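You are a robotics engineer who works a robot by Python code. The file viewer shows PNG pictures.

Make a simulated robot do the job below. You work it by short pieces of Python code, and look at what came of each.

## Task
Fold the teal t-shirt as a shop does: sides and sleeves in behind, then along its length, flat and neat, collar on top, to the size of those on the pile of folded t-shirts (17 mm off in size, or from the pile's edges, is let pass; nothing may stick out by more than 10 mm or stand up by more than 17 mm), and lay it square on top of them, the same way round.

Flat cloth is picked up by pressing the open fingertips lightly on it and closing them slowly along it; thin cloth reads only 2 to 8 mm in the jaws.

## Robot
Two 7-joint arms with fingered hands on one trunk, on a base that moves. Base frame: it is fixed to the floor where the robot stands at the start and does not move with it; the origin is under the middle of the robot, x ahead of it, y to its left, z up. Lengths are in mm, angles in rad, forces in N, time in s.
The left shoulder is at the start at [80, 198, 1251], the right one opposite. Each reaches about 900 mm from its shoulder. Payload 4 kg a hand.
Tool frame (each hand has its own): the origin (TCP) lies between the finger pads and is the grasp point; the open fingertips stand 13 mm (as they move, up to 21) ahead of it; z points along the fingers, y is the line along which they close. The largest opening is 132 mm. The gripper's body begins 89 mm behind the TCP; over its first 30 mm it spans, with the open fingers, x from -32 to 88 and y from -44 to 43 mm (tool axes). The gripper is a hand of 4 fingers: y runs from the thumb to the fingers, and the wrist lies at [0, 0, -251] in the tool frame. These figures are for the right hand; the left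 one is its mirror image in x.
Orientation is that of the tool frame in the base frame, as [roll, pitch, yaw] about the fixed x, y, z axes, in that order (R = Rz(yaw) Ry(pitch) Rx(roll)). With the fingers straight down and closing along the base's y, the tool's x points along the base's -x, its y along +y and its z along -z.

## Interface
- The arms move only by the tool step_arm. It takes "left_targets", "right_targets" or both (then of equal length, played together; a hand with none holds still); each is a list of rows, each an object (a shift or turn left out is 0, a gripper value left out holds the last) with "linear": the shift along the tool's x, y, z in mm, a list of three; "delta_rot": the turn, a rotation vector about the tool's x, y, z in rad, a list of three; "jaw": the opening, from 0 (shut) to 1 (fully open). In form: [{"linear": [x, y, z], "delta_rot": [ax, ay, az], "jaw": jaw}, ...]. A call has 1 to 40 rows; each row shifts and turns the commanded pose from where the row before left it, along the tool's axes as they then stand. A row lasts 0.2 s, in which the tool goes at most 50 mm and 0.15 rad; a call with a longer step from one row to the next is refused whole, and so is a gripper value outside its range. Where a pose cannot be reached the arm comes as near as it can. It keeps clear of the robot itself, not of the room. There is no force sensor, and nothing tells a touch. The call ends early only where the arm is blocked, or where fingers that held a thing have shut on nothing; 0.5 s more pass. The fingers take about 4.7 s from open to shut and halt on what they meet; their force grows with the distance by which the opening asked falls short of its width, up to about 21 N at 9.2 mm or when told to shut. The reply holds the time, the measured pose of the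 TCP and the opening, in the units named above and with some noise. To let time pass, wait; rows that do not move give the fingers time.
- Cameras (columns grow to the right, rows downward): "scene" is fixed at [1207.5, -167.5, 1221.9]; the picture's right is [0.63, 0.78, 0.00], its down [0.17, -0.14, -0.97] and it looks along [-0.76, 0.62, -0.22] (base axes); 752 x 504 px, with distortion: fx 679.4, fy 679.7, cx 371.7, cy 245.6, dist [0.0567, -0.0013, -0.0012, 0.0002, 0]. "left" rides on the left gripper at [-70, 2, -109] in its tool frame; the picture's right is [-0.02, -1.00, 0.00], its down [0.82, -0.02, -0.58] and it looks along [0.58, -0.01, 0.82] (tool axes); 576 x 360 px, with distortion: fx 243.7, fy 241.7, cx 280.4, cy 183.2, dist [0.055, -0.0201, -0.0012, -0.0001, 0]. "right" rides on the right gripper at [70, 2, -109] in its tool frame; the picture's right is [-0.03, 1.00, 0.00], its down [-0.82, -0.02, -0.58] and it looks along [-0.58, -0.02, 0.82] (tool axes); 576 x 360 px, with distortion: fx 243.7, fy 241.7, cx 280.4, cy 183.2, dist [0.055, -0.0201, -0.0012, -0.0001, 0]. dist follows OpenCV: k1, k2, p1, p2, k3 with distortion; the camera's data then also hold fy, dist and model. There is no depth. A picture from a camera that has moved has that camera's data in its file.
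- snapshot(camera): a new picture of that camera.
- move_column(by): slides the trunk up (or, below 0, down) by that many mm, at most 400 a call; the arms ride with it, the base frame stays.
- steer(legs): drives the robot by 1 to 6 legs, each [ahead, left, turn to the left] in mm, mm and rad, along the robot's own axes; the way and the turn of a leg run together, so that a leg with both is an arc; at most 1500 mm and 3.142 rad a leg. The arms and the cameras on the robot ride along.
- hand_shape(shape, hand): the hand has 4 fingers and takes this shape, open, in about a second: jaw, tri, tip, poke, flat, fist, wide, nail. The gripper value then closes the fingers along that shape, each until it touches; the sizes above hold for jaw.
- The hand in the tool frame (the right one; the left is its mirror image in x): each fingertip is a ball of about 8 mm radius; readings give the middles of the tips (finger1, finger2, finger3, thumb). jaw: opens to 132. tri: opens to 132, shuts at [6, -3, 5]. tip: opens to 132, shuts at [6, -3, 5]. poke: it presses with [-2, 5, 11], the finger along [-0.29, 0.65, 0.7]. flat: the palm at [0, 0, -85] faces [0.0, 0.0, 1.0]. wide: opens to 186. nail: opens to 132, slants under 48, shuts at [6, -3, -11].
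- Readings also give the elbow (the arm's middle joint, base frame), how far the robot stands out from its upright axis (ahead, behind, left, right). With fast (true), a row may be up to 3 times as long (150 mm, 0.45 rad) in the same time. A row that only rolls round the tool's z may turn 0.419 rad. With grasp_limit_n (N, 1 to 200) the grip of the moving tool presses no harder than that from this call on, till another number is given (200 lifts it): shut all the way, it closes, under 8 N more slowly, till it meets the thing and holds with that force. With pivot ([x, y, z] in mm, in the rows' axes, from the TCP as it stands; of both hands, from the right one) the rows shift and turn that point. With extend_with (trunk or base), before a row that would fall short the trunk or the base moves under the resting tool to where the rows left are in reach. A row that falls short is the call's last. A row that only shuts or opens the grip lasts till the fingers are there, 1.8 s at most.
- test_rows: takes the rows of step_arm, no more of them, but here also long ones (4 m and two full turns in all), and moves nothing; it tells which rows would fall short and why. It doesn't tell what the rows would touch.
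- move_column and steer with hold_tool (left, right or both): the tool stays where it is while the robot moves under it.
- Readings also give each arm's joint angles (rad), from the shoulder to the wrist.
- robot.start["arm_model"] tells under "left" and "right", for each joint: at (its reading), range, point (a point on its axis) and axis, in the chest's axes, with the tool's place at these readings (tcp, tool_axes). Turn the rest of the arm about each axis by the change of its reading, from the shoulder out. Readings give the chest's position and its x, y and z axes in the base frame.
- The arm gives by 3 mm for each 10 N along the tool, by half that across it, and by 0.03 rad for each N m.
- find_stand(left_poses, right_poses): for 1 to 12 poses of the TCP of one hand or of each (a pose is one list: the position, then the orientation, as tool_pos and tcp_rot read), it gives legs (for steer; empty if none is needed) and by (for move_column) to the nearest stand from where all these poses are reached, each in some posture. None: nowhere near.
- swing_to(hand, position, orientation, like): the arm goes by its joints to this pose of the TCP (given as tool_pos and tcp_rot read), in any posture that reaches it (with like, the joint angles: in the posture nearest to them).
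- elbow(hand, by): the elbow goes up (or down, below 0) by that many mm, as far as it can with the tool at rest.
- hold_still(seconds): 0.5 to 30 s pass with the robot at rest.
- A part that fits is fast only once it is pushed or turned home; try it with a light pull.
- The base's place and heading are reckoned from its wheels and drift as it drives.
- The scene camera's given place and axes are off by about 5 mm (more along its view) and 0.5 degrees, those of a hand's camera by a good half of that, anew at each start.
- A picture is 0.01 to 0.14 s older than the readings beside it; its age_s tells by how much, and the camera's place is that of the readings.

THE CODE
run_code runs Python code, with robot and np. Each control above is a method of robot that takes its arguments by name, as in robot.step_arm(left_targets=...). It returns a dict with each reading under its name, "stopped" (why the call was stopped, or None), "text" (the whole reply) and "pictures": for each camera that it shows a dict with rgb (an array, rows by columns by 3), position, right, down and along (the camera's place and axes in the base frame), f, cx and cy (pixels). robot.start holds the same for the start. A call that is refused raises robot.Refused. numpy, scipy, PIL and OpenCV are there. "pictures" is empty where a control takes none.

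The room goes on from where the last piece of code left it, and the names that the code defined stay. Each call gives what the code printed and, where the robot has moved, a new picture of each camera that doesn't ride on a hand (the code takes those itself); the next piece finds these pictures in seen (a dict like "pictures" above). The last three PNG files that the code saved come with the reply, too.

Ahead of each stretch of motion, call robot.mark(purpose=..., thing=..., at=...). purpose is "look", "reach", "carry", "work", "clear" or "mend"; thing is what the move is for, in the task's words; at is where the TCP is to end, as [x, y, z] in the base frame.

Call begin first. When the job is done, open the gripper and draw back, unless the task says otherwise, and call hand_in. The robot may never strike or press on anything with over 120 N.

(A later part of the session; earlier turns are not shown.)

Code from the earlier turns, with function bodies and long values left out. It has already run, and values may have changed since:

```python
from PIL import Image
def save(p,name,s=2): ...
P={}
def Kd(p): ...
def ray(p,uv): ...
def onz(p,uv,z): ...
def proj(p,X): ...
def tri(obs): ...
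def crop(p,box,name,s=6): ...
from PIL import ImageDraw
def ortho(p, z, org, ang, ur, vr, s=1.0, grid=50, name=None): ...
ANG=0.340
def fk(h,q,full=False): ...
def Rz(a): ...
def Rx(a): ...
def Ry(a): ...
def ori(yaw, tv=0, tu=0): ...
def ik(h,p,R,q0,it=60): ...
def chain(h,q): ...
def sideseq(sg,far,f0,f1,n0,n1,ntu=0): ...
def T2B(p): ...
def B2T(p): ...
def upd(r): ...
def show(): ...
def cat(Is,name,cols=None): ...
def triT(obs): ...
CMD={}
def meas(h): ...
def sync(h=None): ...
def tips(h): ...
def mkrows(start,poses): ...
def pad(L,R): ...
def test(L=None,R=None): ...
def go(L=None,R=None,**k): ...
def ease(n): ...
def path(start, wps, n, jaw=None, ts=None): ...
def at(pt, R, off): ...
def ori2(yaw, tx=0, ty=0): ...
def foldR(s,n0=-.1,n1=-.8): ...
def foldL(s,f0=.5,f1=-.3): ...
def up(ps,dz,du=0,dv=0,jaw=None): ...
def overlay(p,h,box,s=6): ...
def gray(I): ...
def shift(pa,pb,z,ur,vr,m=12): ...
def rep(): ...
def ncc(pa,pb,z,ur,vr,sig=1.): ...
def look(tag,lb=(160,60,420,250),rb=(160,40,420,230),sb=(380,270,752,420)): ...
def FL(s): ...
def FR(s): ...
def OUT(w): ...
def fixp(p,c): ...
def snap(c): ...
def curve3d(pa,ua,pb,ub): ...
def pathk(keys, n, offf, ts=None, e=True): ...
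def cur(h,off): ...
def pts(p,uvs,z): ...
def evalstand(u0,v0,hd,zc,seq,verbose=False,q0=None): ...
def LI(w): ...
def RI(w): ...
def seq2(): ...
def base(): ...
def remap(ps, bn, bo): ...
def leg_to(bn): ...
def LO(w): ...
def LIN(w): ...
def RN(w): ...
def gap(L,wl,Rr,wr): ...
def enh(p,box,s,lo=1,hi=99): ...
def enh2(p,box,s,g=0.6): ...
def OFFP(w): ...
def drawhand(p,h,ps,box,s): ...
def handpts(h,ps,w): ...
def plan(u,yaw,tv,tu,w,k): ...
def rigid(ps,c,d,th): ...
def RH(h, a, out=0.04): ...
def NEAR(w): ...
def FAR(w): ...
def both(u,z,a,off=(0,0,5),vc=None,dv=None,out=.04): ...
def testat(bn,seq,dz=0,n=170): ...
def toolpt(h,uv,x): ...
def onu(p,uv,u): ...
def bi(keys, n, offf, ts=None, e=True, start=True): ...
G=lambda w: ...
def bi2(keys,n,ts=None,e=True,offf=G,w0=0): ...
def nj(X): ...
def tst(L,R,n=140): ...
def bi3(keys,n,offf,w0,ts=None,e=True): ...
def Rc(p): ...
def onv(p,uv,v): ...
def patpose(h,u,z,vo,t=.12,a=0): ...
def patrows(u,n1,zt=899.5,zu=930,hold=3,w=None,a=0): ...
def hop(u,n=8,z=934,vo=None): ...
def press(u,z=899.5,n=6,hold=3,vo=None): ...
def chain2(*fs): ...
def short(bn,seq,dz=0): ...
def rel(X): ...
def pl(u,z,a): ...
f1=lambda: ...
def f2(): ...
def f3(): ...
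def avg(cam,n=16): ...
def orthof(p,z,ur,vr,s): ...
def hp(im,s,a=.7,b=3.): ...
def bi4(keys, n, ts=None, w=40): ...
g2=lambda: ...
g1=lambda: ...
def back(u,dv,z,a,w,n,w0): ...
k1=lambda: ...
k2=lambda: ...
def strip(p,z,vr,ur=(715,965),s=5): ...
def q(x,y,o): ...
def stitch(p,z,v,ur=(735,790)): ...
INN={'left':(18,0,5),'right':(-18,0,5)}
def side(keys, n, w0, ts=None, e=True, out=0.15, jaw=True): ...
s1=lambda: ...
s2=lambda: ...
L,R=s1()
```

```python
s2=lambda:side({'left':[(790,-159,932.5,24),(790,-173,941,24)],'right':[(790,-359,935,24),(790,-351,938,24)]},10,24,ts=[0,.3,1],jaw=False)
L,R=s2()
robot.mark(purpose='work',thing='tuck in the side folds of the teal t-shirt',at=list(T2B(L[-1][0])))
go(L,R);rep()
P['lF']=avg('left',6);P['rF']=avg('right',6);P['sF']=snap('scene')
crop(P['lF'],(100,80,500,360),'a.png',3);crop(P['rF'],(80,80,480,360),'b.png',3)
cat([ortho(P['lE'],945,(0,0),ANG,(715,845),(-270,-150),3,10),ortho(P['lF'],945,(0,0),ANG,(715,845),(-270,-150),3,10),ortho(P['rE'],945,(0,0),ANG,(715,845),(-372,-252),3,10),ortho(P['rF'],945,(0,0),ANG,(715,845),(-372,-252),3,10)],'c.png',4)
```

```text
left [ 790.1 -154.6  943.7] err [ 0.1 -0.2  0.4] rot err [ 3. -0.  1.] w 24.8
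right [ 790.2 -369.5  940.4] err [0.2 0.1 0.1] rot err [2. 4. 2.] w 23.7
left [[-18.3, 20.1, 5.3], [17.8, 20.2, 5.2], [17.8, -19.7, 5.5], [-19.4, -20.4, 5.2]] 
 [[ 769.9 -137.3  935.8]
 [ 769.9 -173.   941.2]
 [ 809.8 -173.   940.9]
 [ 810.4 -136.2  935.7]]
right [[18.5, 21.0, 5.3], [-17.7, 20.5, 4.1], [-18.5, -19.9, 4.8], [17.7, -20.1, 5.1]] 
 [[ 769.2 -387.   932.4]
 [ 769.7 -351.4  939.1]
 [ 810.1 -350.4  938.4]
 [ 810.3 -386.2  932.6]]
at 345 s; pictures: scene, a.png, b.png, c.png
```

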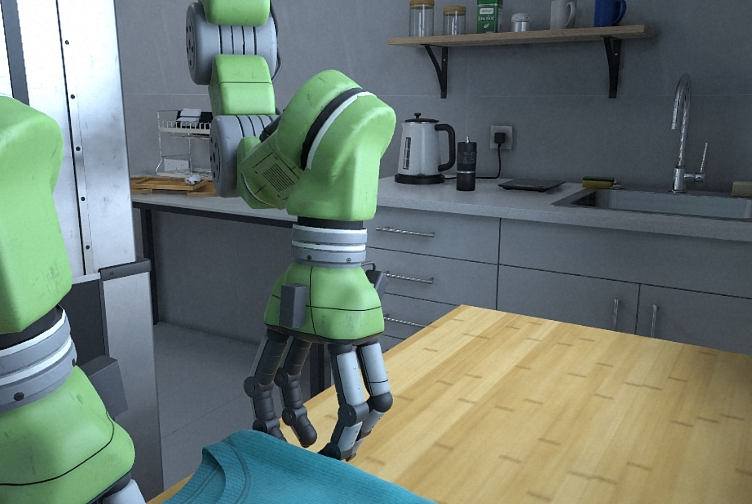

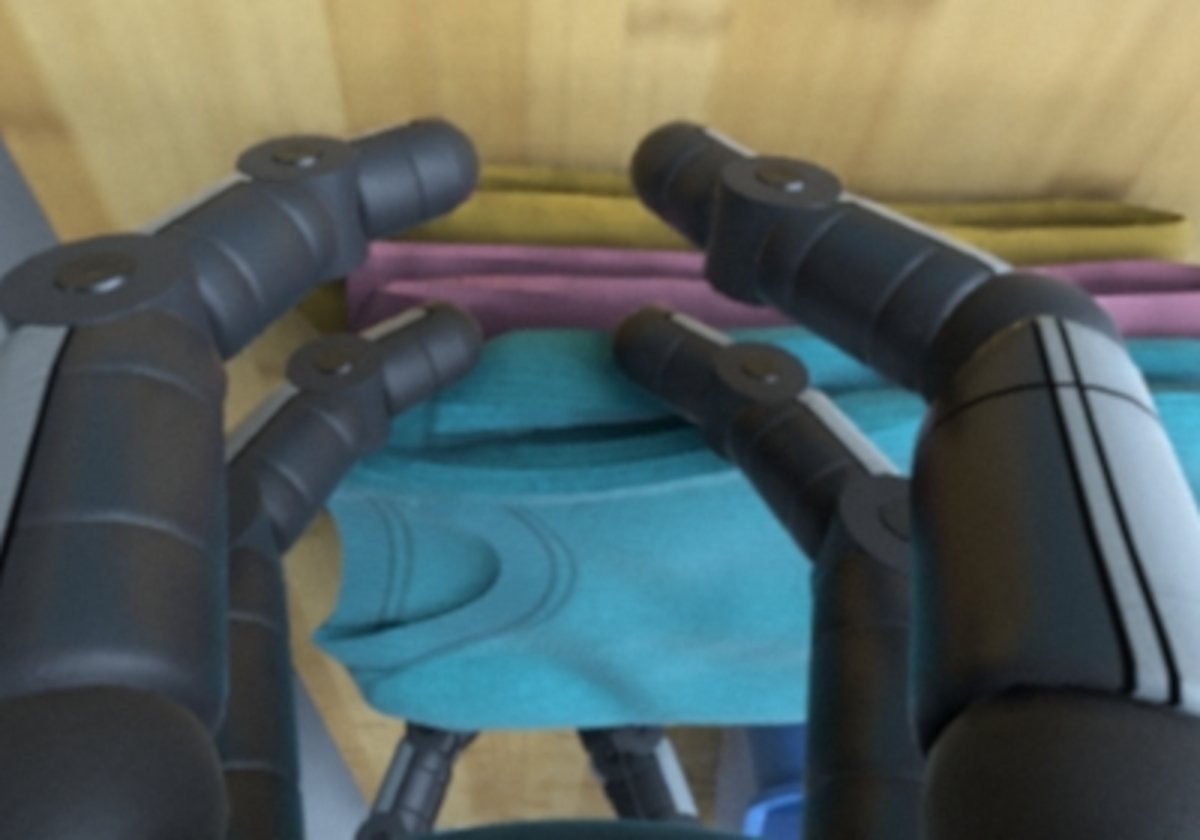

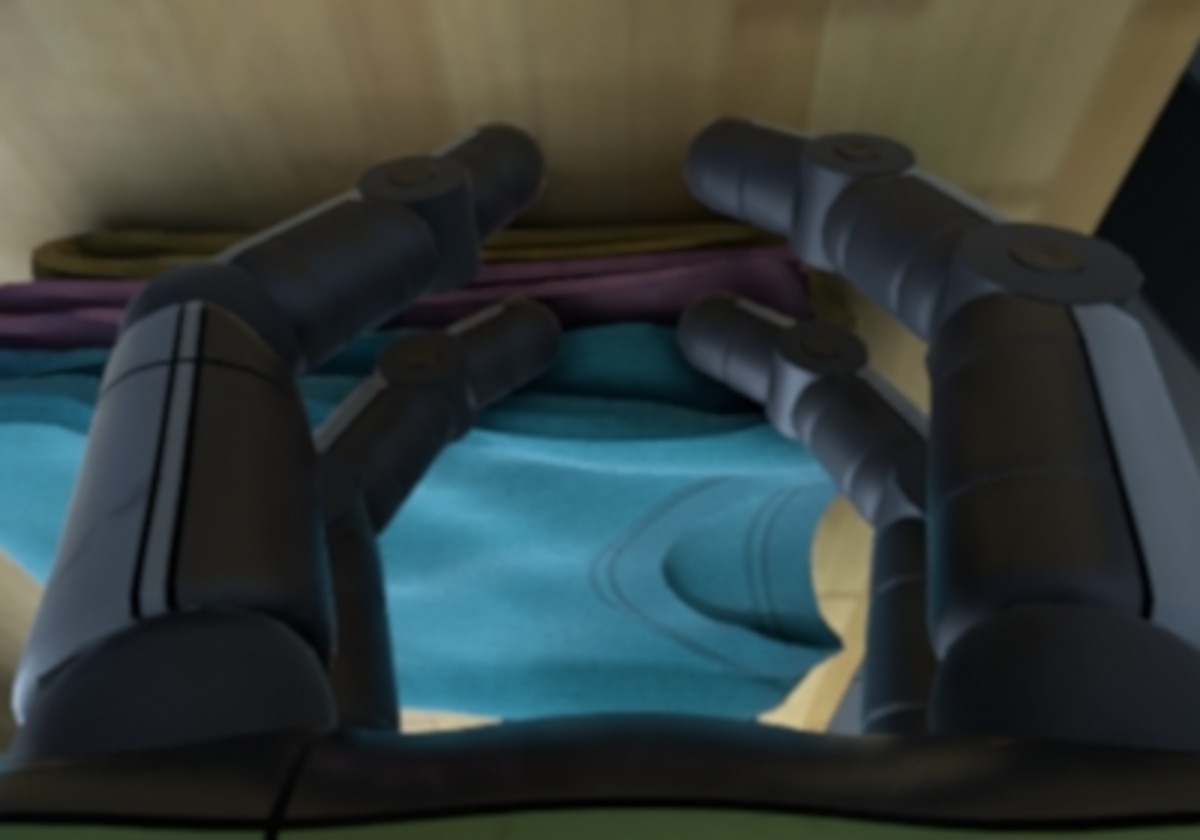

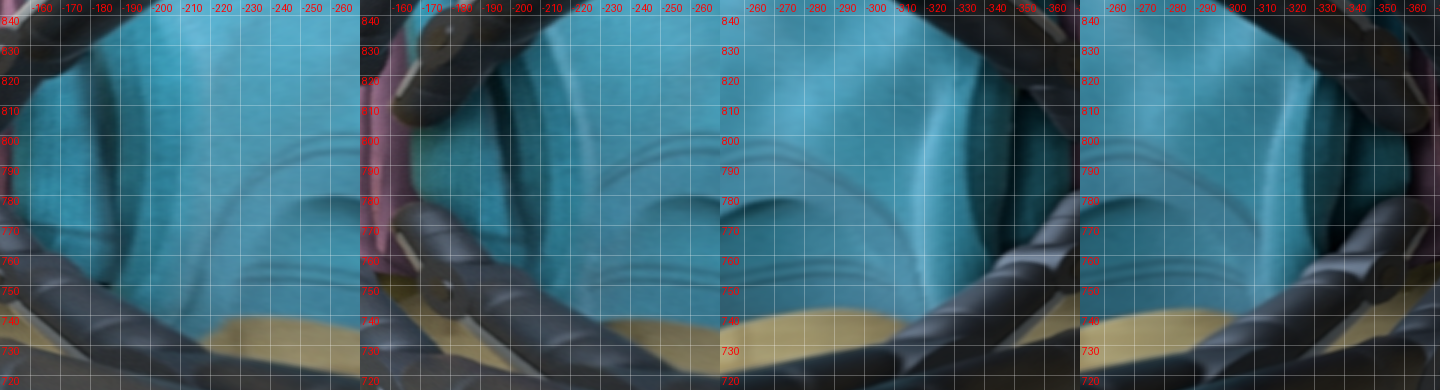

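```python
s3=lambda:side({'left':[(790,-153,943,24)],'right':[(790,-367,941,24)]},6,24,jaw=False)
L,R=s3()
robot.mark(purpose='clear',thing='folded teal t-shirt',at=list(T2B(L[-1][0])))
go(L,R)
P['lG']=avg('left',6);P['rG']=avg('right',6);P['sG']=snap('scene')
crop(P['lG'],(100,80,500,360),'a.png',3);crop(P['rG'],(80,80,480,360),'b.png',3)
cat([ortho(P['lE'],940,(0,0),ANG,(745,845),(-215,-150),5,10),ortho(P['lG'],940,(0,0),ANG,(745,845),(-215,-150),5,10),ortho(P['rE'],940,(0,0),ANG,(745,845),(-372,-307),5,10),ortho(P['rG'],940,(0,0),ANG,(745,845),(-372,-307),5,10)],'c.png',4)
print(B2T(P['lG']['position']),B2T(P['rG']['position']))
```

```text
left [ 789.6 -134.6  945.2] err [-0.4 -0.2 -0.1] rot err [ 3. -0.  1.] w 24.8
right [ 790.1 -385.1  943.8] err [0.1 0.4 0.5] rot err [4. 4. 0.] w 23.7
[ 786.7  -49.4 1043.4] [ 791.5 -470.  1041. ]
at 346 s; pictures: scene, a.png, b.png, c.png
```

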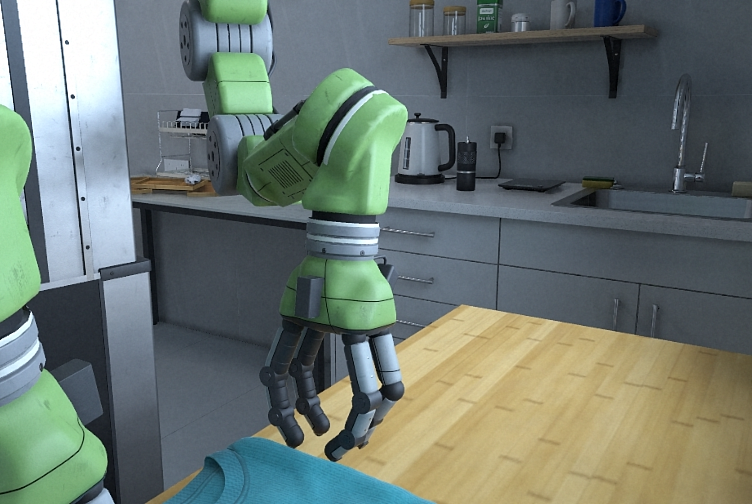

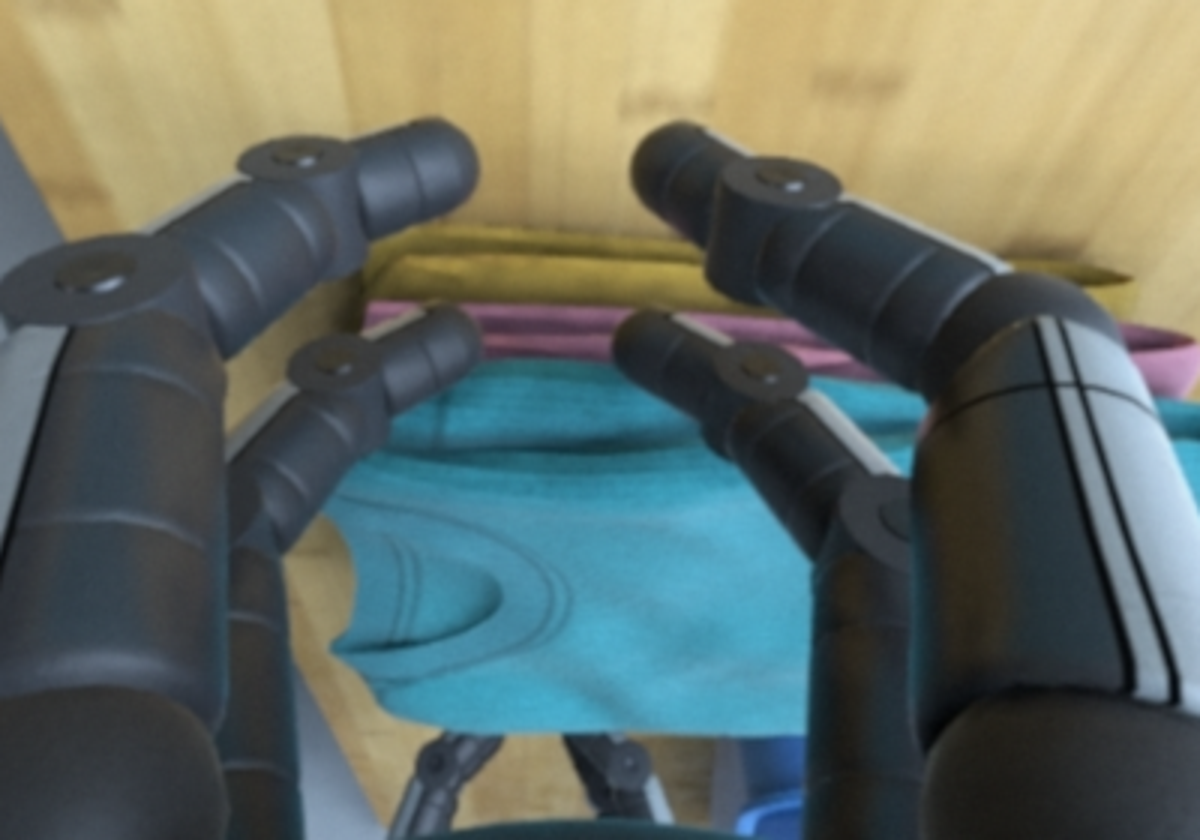

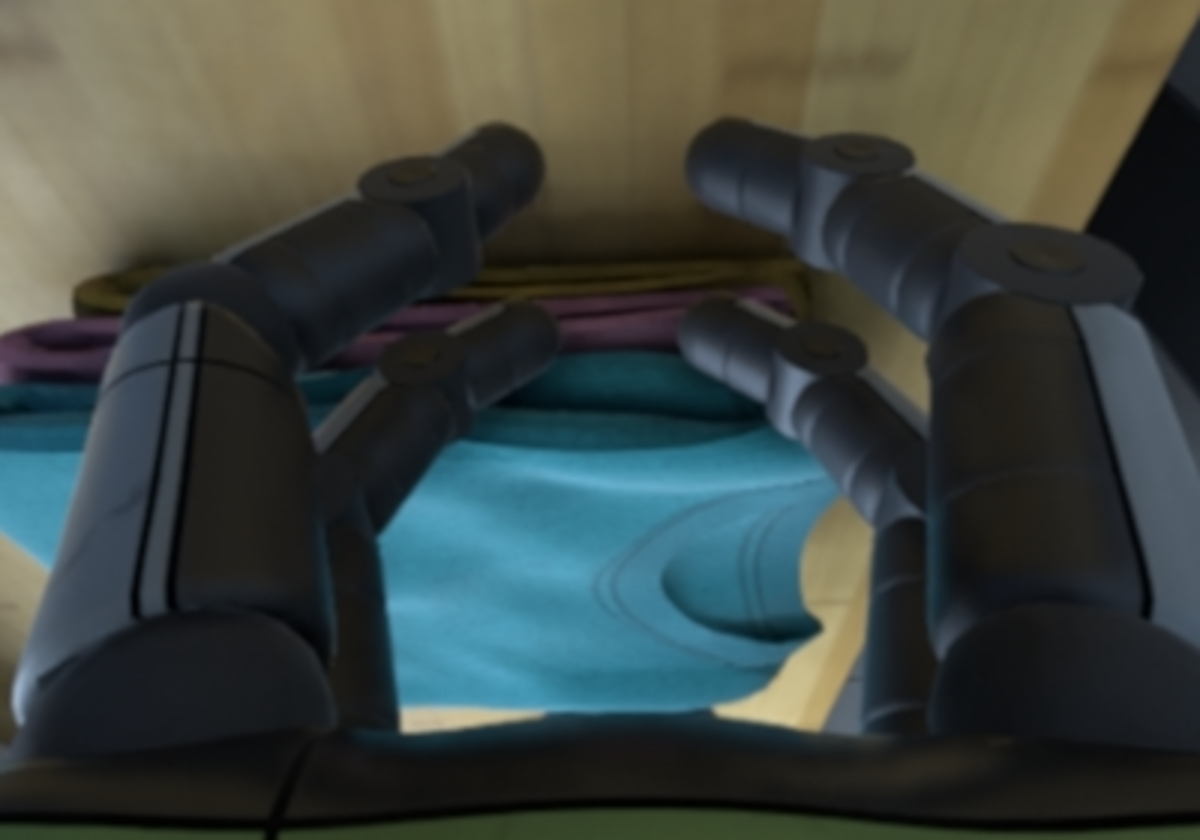

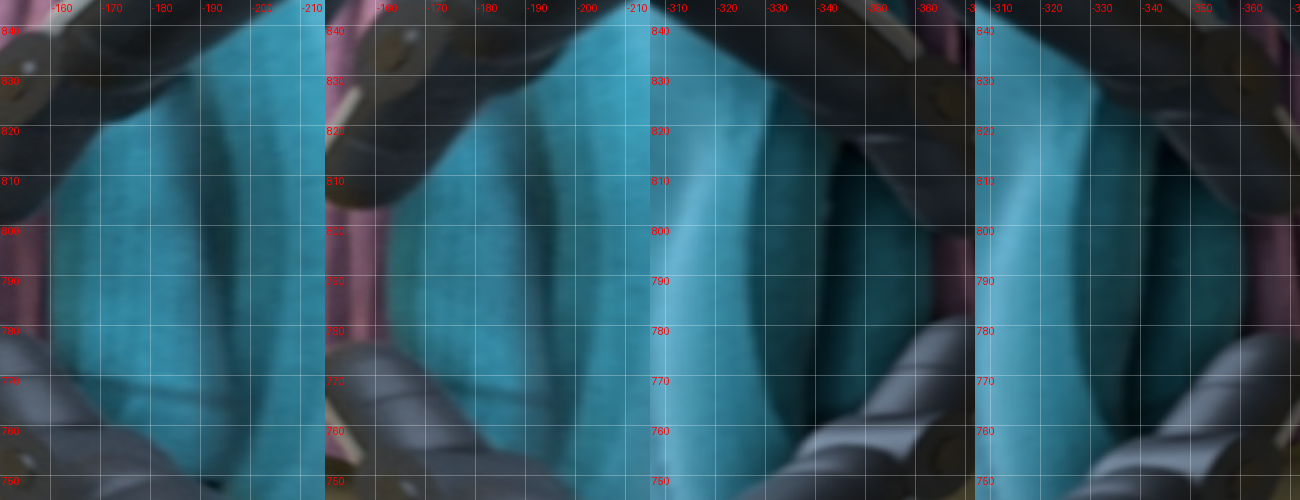

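```python
L,R=side({'right':[(788,-354,947.5,24),(788,-341,948,24)]},9,24,ts=[0,.35,1],jaw=False)
robot.mark(purpose='work',thing='square the top half of the teal t-shirt on its lower half',at=list(T2B(R[-1][0])))
go(None,R)
P['lH']=avg('left',6);P['rH']=avg('right',6);P['sH']=snap('scene')
crop(P['rH'],(80,80,480,360),'b.png',3)
cat([ortho(P['lG'],940,(0,0),ANG,(715,845),(-300,-150),5,10),ortho(P['lH'],940,(0,0),ANG,(715,845),(-300,-150),5,10)],'c.png')
cat([Image.fromarray(P[k]['rgb']).crop((170,410,330,504)).resize((800,470),Image.BICUBIC) for k in('sG','sH')],'a.png')
```

```text
right [ 788.1 -359.3  950.7] err [0.1 0.3 0.4] rot err [2. 4. 2.] w 23.7
at 349 s; pictures: scene, b.png, c.png, a.png
```

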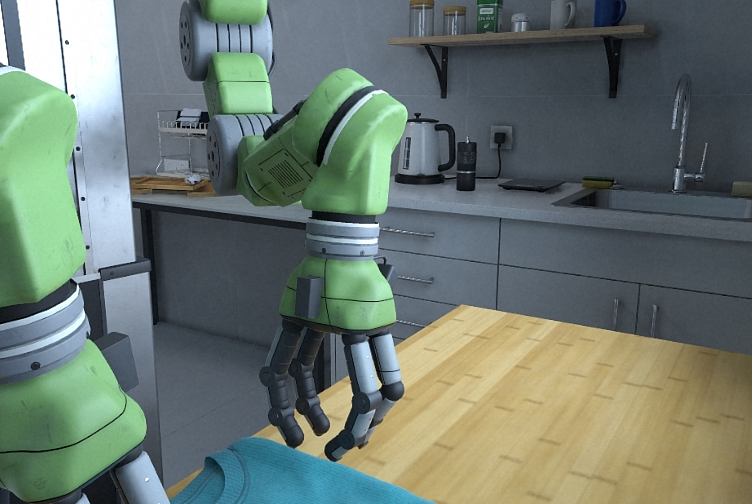

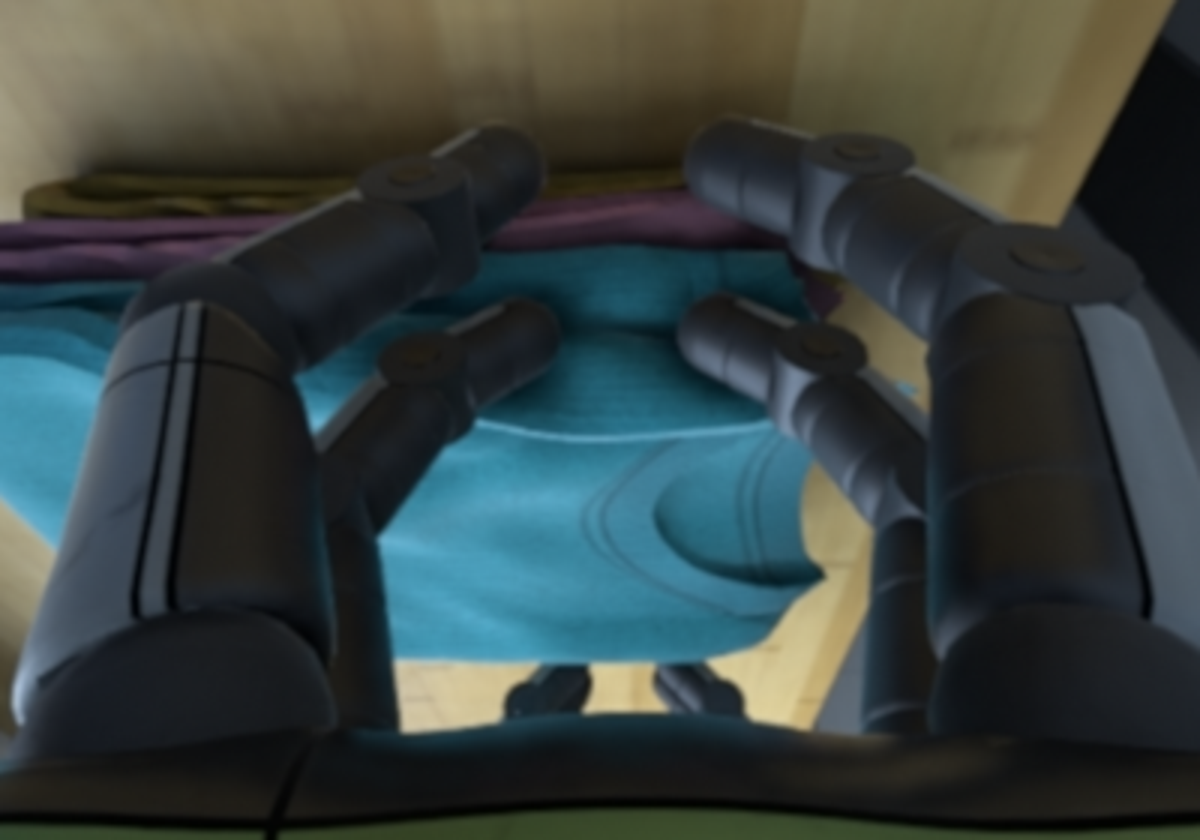

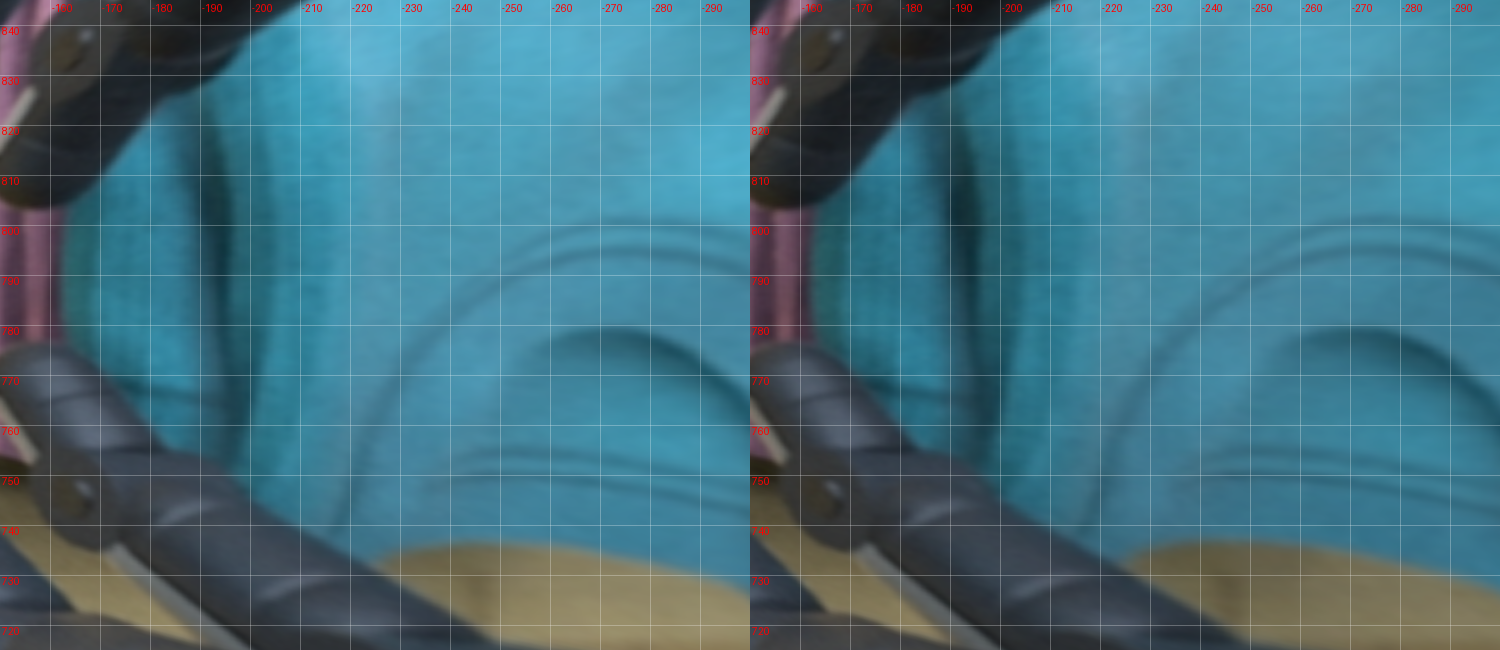

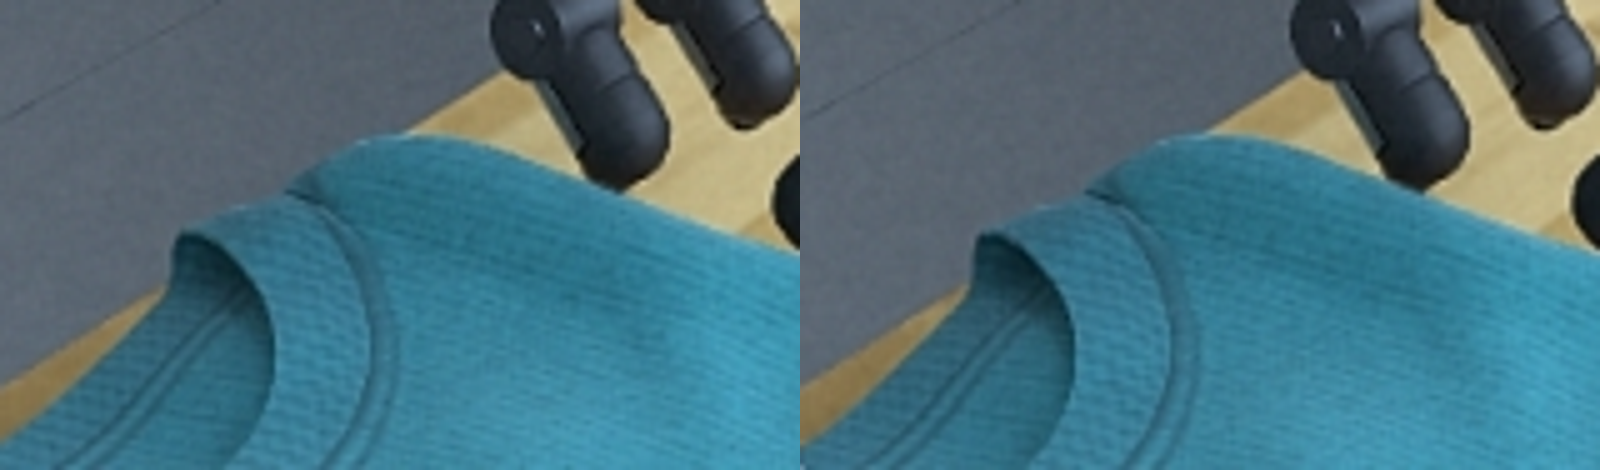

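```python
h='right'
K=[(cur(h,INN[h]),CMD[h][1],24),((788,-362,946,),RH(h,0,.15),24),((788,-368,975),RH(h,0,.1),40),((790,-335,1030),RH(h,0,-.05),70)]
R=pathk(K,15,lambda w:INN['right'],[0,.35,.6,1])
if tst(None,R):
    robot.mark(purpose='clear',thing='folded teal t-shirt',at=list(T2B(R[-1][0])))
    go(None,R)
    P['lI']=avg('left',6);P['rI']=avg('right',10);P['sI']=snap('scene')
    crop(P['rI'],(60,30,460,330),'b.png',3);crop(P['lI'],(100,80,500,360),'c.png',3)
    cat([strip(P['rD'],940,(-370,-320)),strip(P['rI'],940,(-370,-320)),strip(P['rD'],940,(-210,-160)),strip(P['rI'],940,(-210,-160))],'a.png');print(B2T(P['rI']['position']))
```

```text
every row is in reach
right [ 790.4 -351.6 1036.7] err [0.4 1.1 0.8] rot err [ 3.  2. -0.] w 69.6
[ 791.7 -415.7 1148.7]
at 352 s; pictures: scene, b.png, c.png, a.png
```

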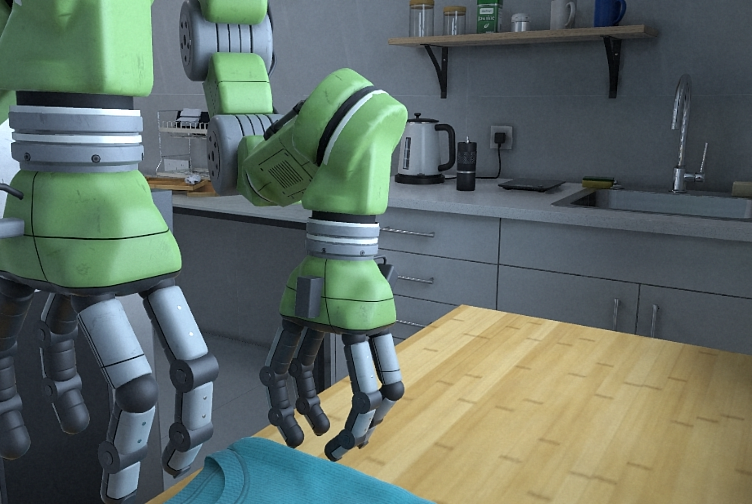

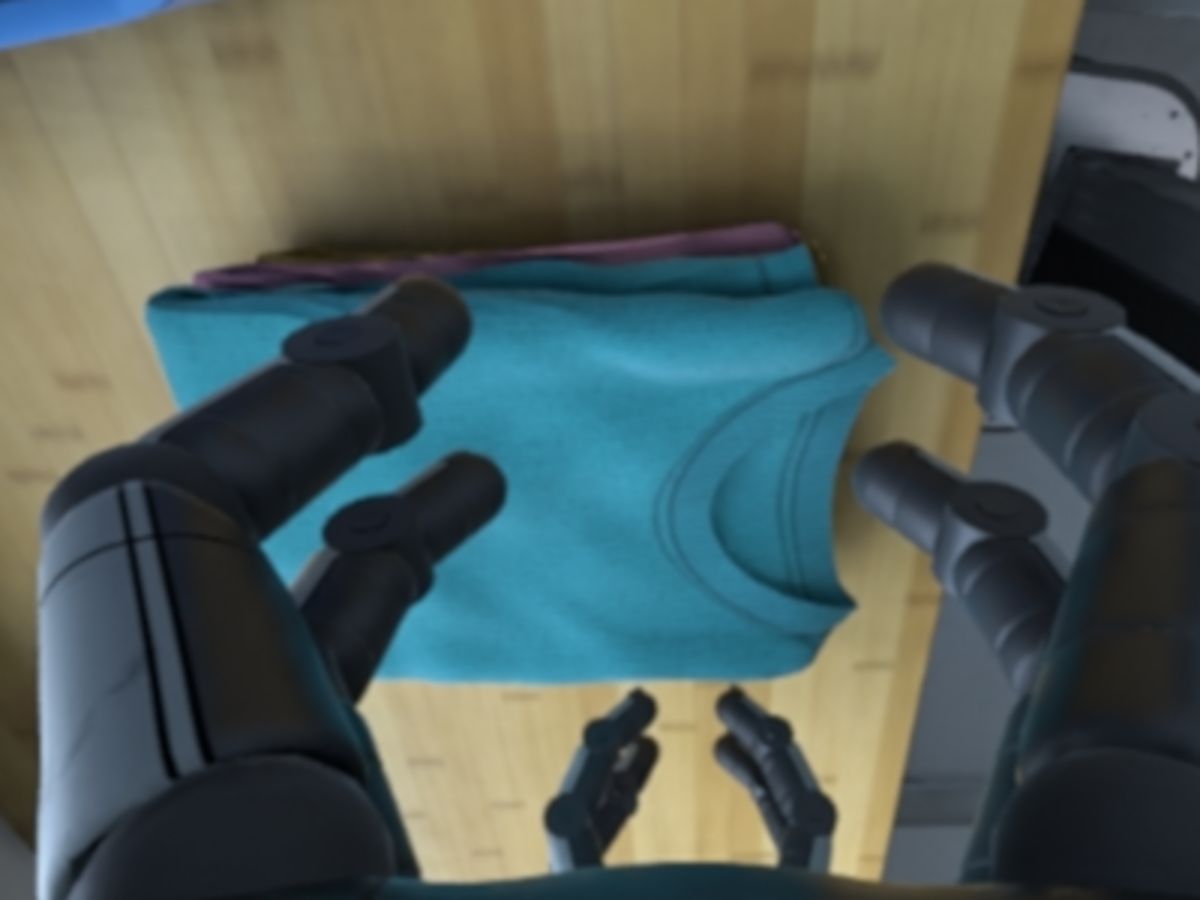

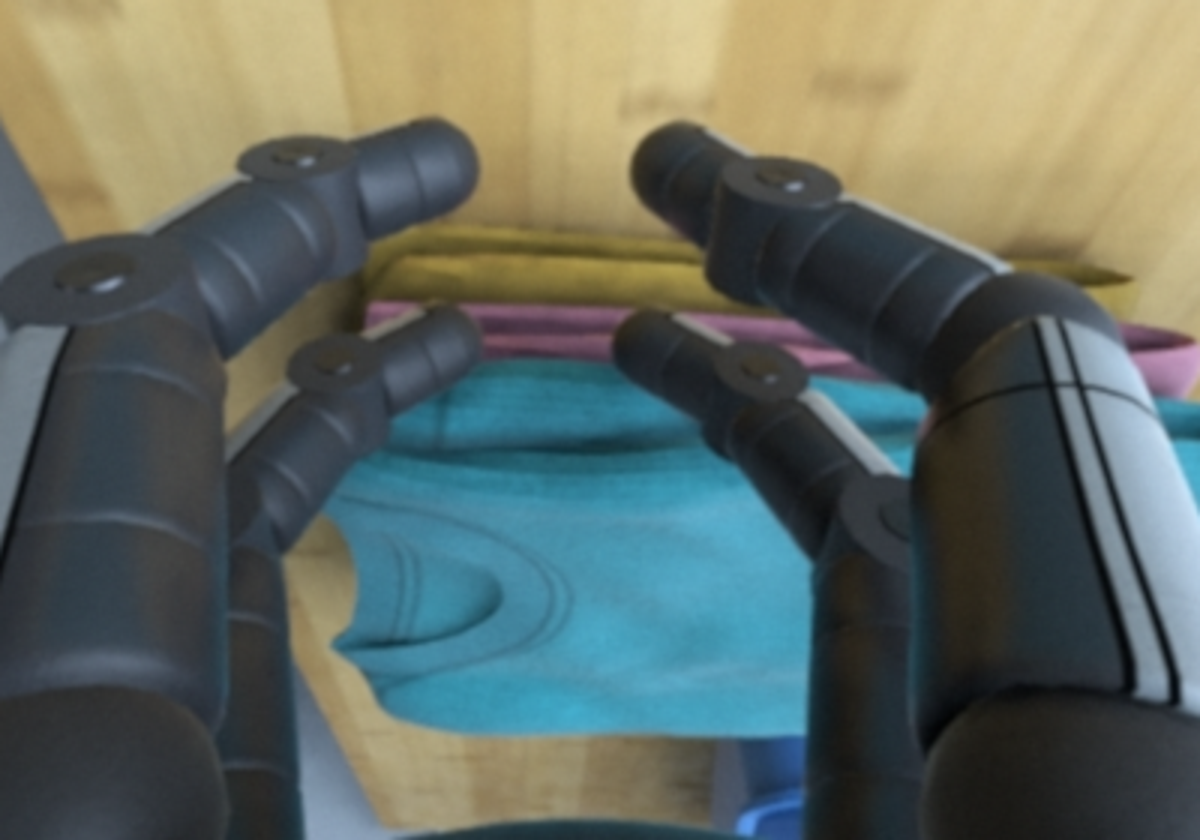

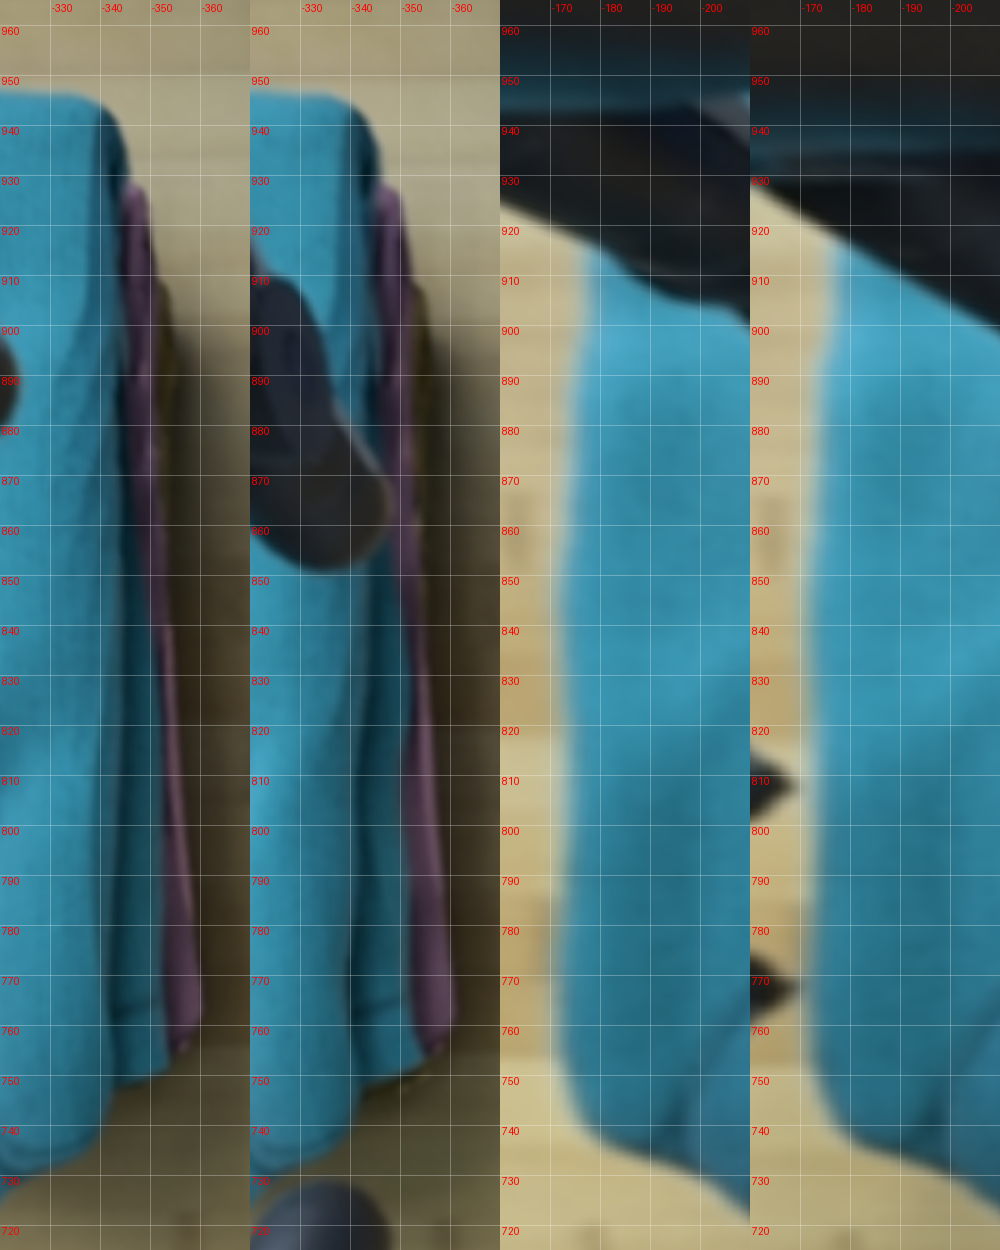

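```python
ks=[k for k in('s70','s72','s74','s76','s77','s78','s79','s80','s81','s82','s83','s84') if k in P]
Is=[]
for k in ks:
    I=Image.fromarray(P[k]['rgb']).crop((300,200,752,504));ImageDraw.Draw(I).text((4,4),k,fill=(255,0,0));Is.append(I)
cat(Is,'a.png',3)
Is=[]
for k in ['l74','r74','l76','r76','l78','r78','l80','r80','l82','r82','l84','r84']:
    I=Image.fromarray(P[k]['rgb']).resize((480,300));ImageDraw.Draw(I).text((4,4),k,fill=(255,0,0));Is.append(I)
cat(Is,'b.png',4)
```

```text
at 352 s; pictures: a.png, b.png
```

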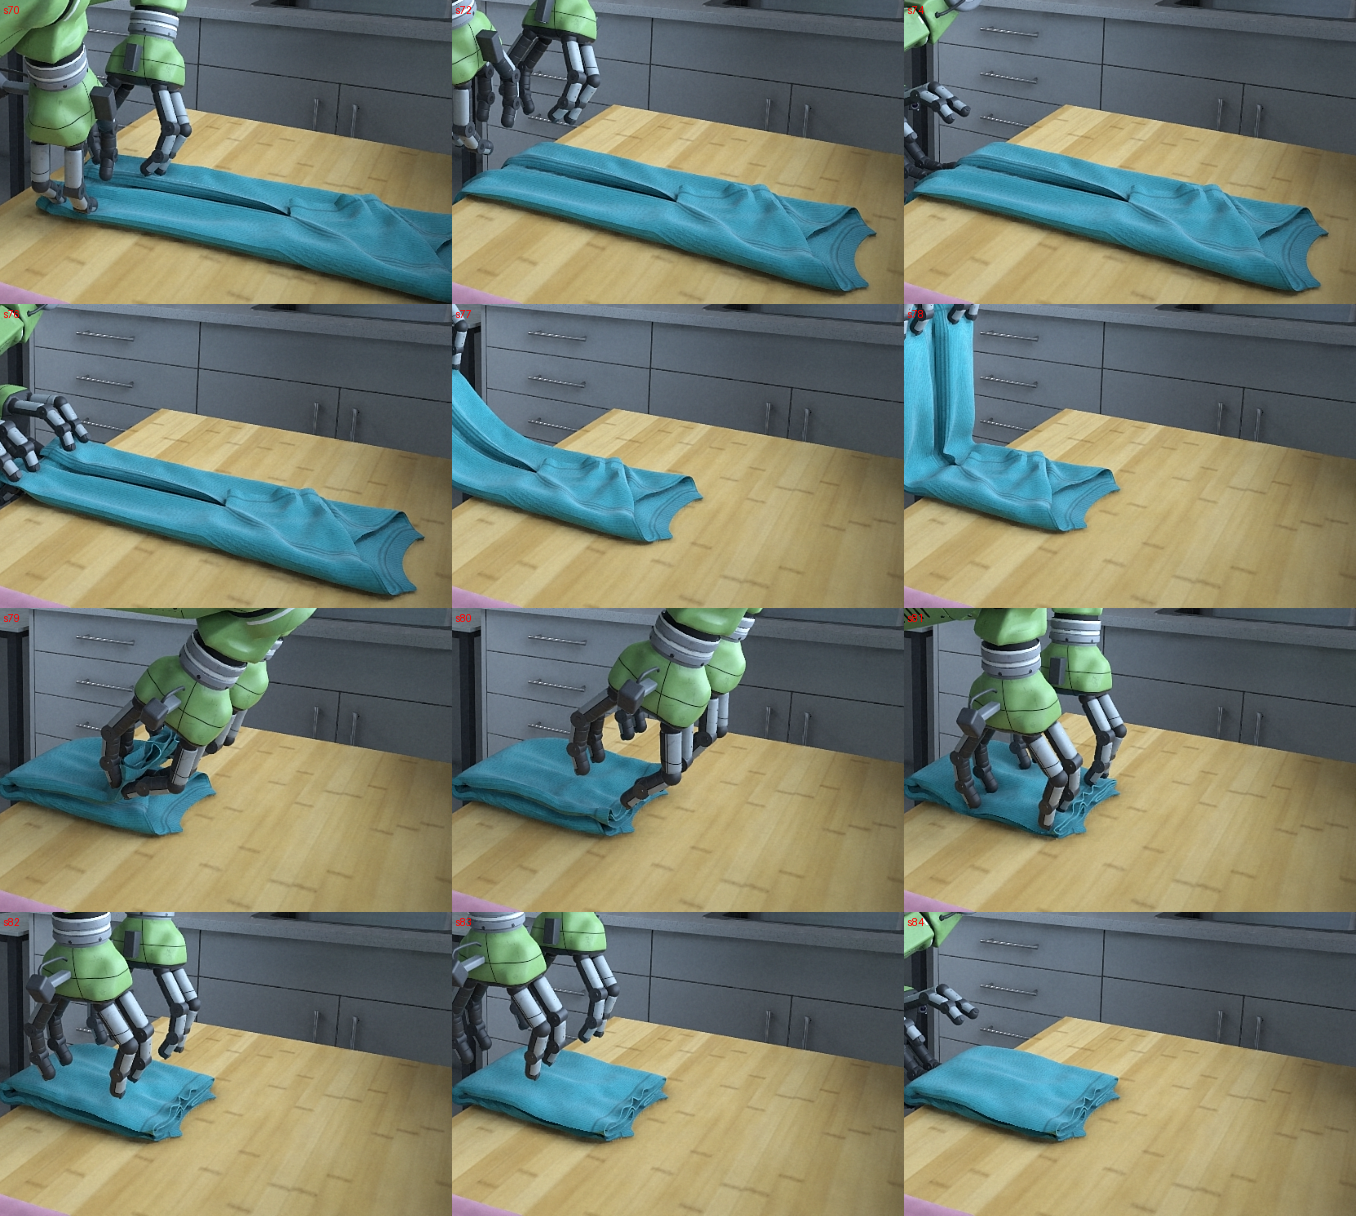

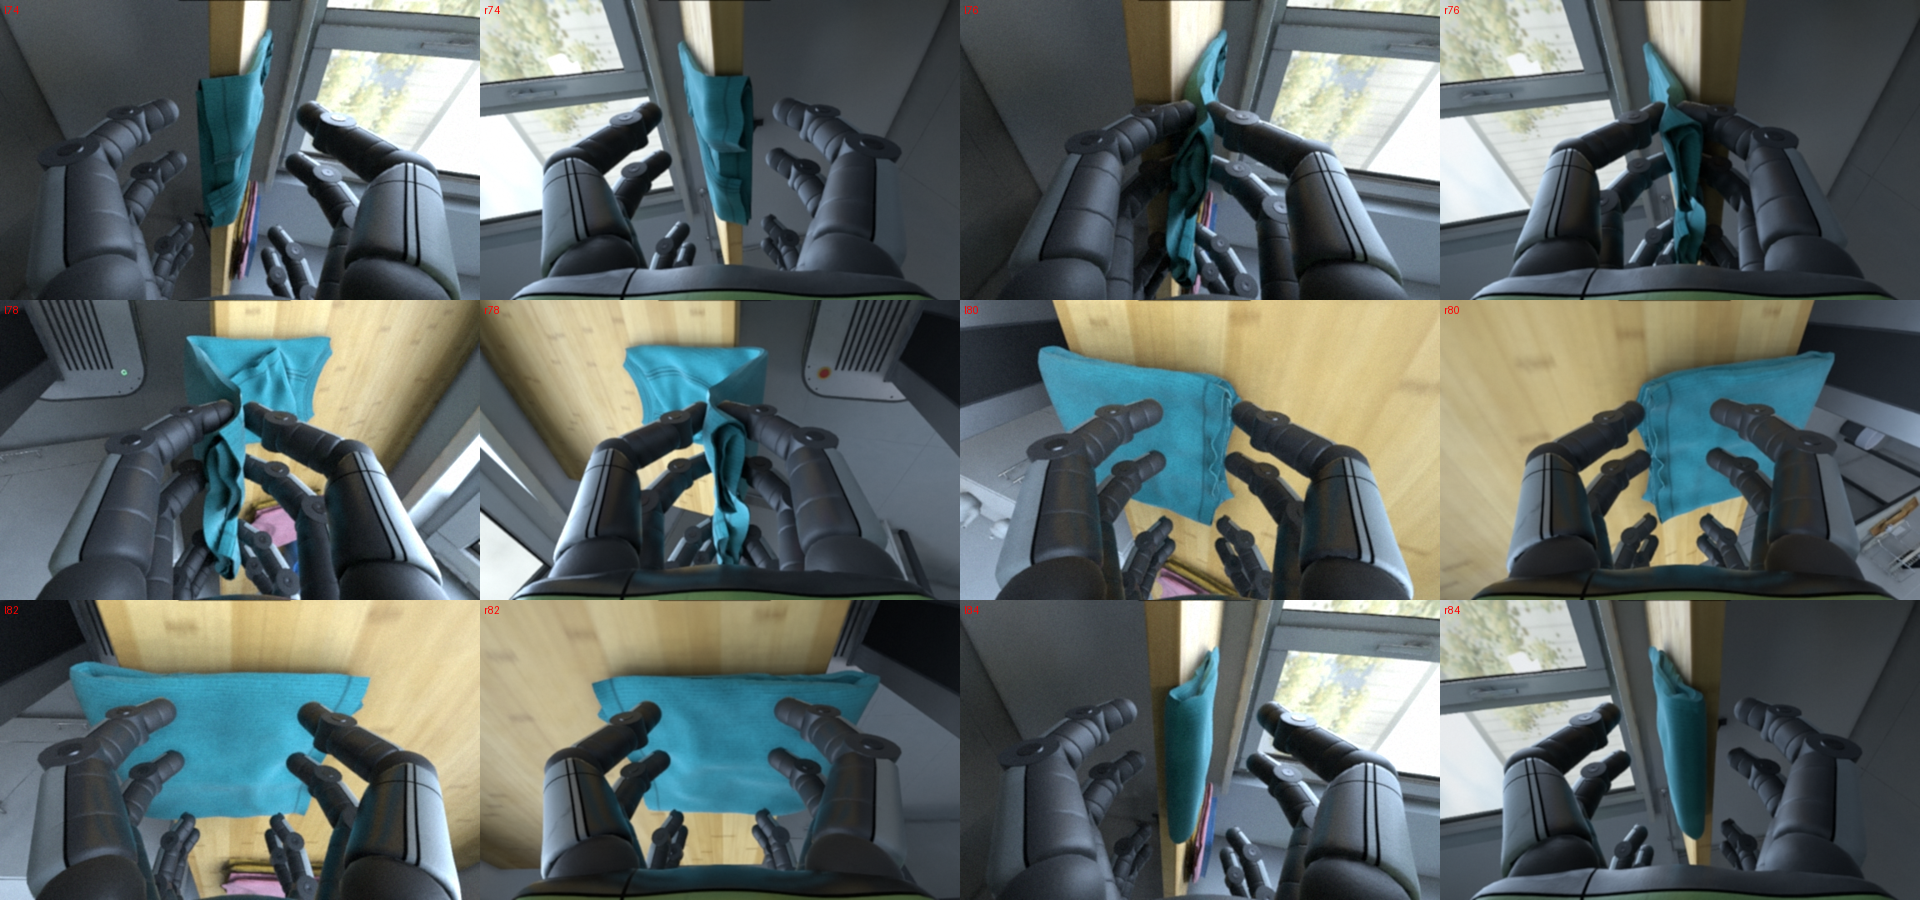

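```python
def hs(h,keys,n,w0,ts=None,e=True,jaw=True):
    K=[(cur(h,INN[h]),CMD[h][1],w0)]+[(k[:3],RH(h,0,k[4]),k[3]) for k in keys]
    X=pathk(K,n,lambda w:INN[h],ts,e);return X if jaw else nj(X)
t1=lambda:(hs('left',[(807,-153,933,24,.5)],11,24,jaw=False),hs('right',[(778,-364,985,40,.2),(776,-367,935,24,.3)],11,70,[0,.6,1],False))
t2=lambda:(hs('left',[(807,-160,932.5,24,.5),(807,-176,939,24,.5)],9,24,[0,.3,1],jaw=False),hs('right',[(776,-360,934,24,.3),(776,-349,935,24,.3)],9,24,[0,.3,1],jaw=False))
t3=lambda:(hs('left',[(807,-153,941,24,.5)],6,24,jaw=False),hs('right',[(776,-367,938,24,.3)],6,24,jaw=False))
L,R=chain2(t1,t2,t3);tst(L,R)
for i in(10,19):
    for h,X in(('left',L),('right',R)):
        Q,rr=handpts(h,X[i][:2],24);j=np.argmin(Q[:,2]-rr);print(i,h,'lowest',np.round(Q[j]),rr[j])
```

```text
every row is in reach
10 left lowest [ 827. -121.  916.] 10.0
10 right lowest [ 796. -401.  924.] 10.0
19 left lowest [ 827. -144.  922.] 10.0
19 right lowest [ 796. -383.  924.] 10.0
at 352 s; pictures: scene
```

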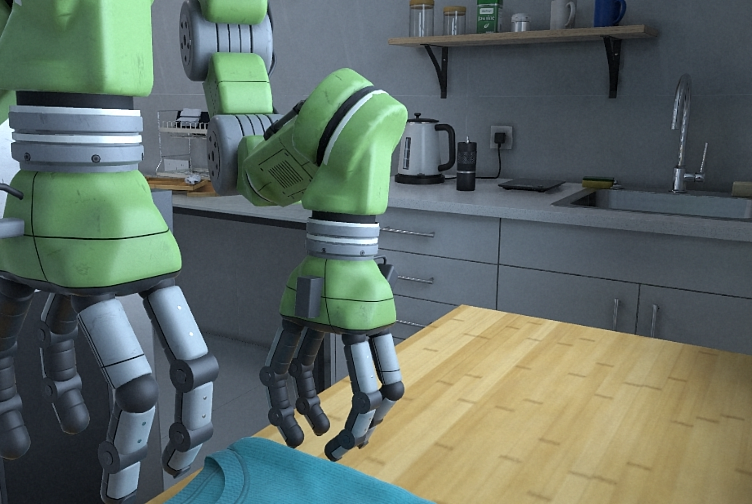

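```python
L,R=t1()
robot.mark(purpose='reach',thing='side edges of the folded teal t-shirt',at=list(T2B(R[-1][0])))
go(L,R)
P['lJ']=avg('left',4);P['rJ']=avg('right',4)
L,R=t2()
robot.mark(purpose='work',thing='tuck in the side folds of the teal t-shirt',at=list(T2B(L[-1][0])))
go(L,R);rep()
P['lK']=avg('left',4);P['rK']=avg('right',4);P['sK']=snap('scene')
crop(P['lK'],(100,80,500,360),'a.png',3);crop(P['rK'],(80,80,480,360),'b.png',3)
cat([Image.fromarray(P[k]['rgb']).crop((170,400,400,504)).resize((920,416),Image.BICUBIC) for k in('sI','sK')],'c.png',1)
```

```text
left [ 806.4 -134.9  929. ] err [-0.6 -0.1  0.2] rot err [ 4. -0. -0.] w 24.8
right [ 775.5 -385.1  934.8] err [-0.5  0.6  0.3] rot err [-0.  2.  2.] w 23.7
left [ 806.5 -158.3  935.2] err [-0.5 -0.5  0.4] rot err [ 4. -0. -1.] w 24.4
right [ 775.6 -367.6  934.6] err [-0.4  0.1  0.1] rot err [-0.  2.  2.] w 23.7
left [[-18.3, 20.1, 5.3], [17.8, 20.2, 5.2], [17.8, -19.7, 5.5], [-19.4, -20.4, 5.2]] 
 [[ 786.4 -144.7  921.8]
 [ 786.3 -176.4  939.1]
 [ 826.2 -176.6  938.8]
 [ 826.9 -143.7  921.4]]
right [[17.9, 20.1, 4.3], [-18.5, 20.4, 5.9], [-17.9, -20.3, 3.9], [18.1, -20.3, 5.1]] 
 [[ 755.5 -383.5  925.2]
 [ 755.2 -348.2  934.5]
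 [ 795.9 -349.3  936.1]
 [ 795.9 -383.3  924.3]]
at 358 s; pictures: scene, a.png, b.png, c.png
```

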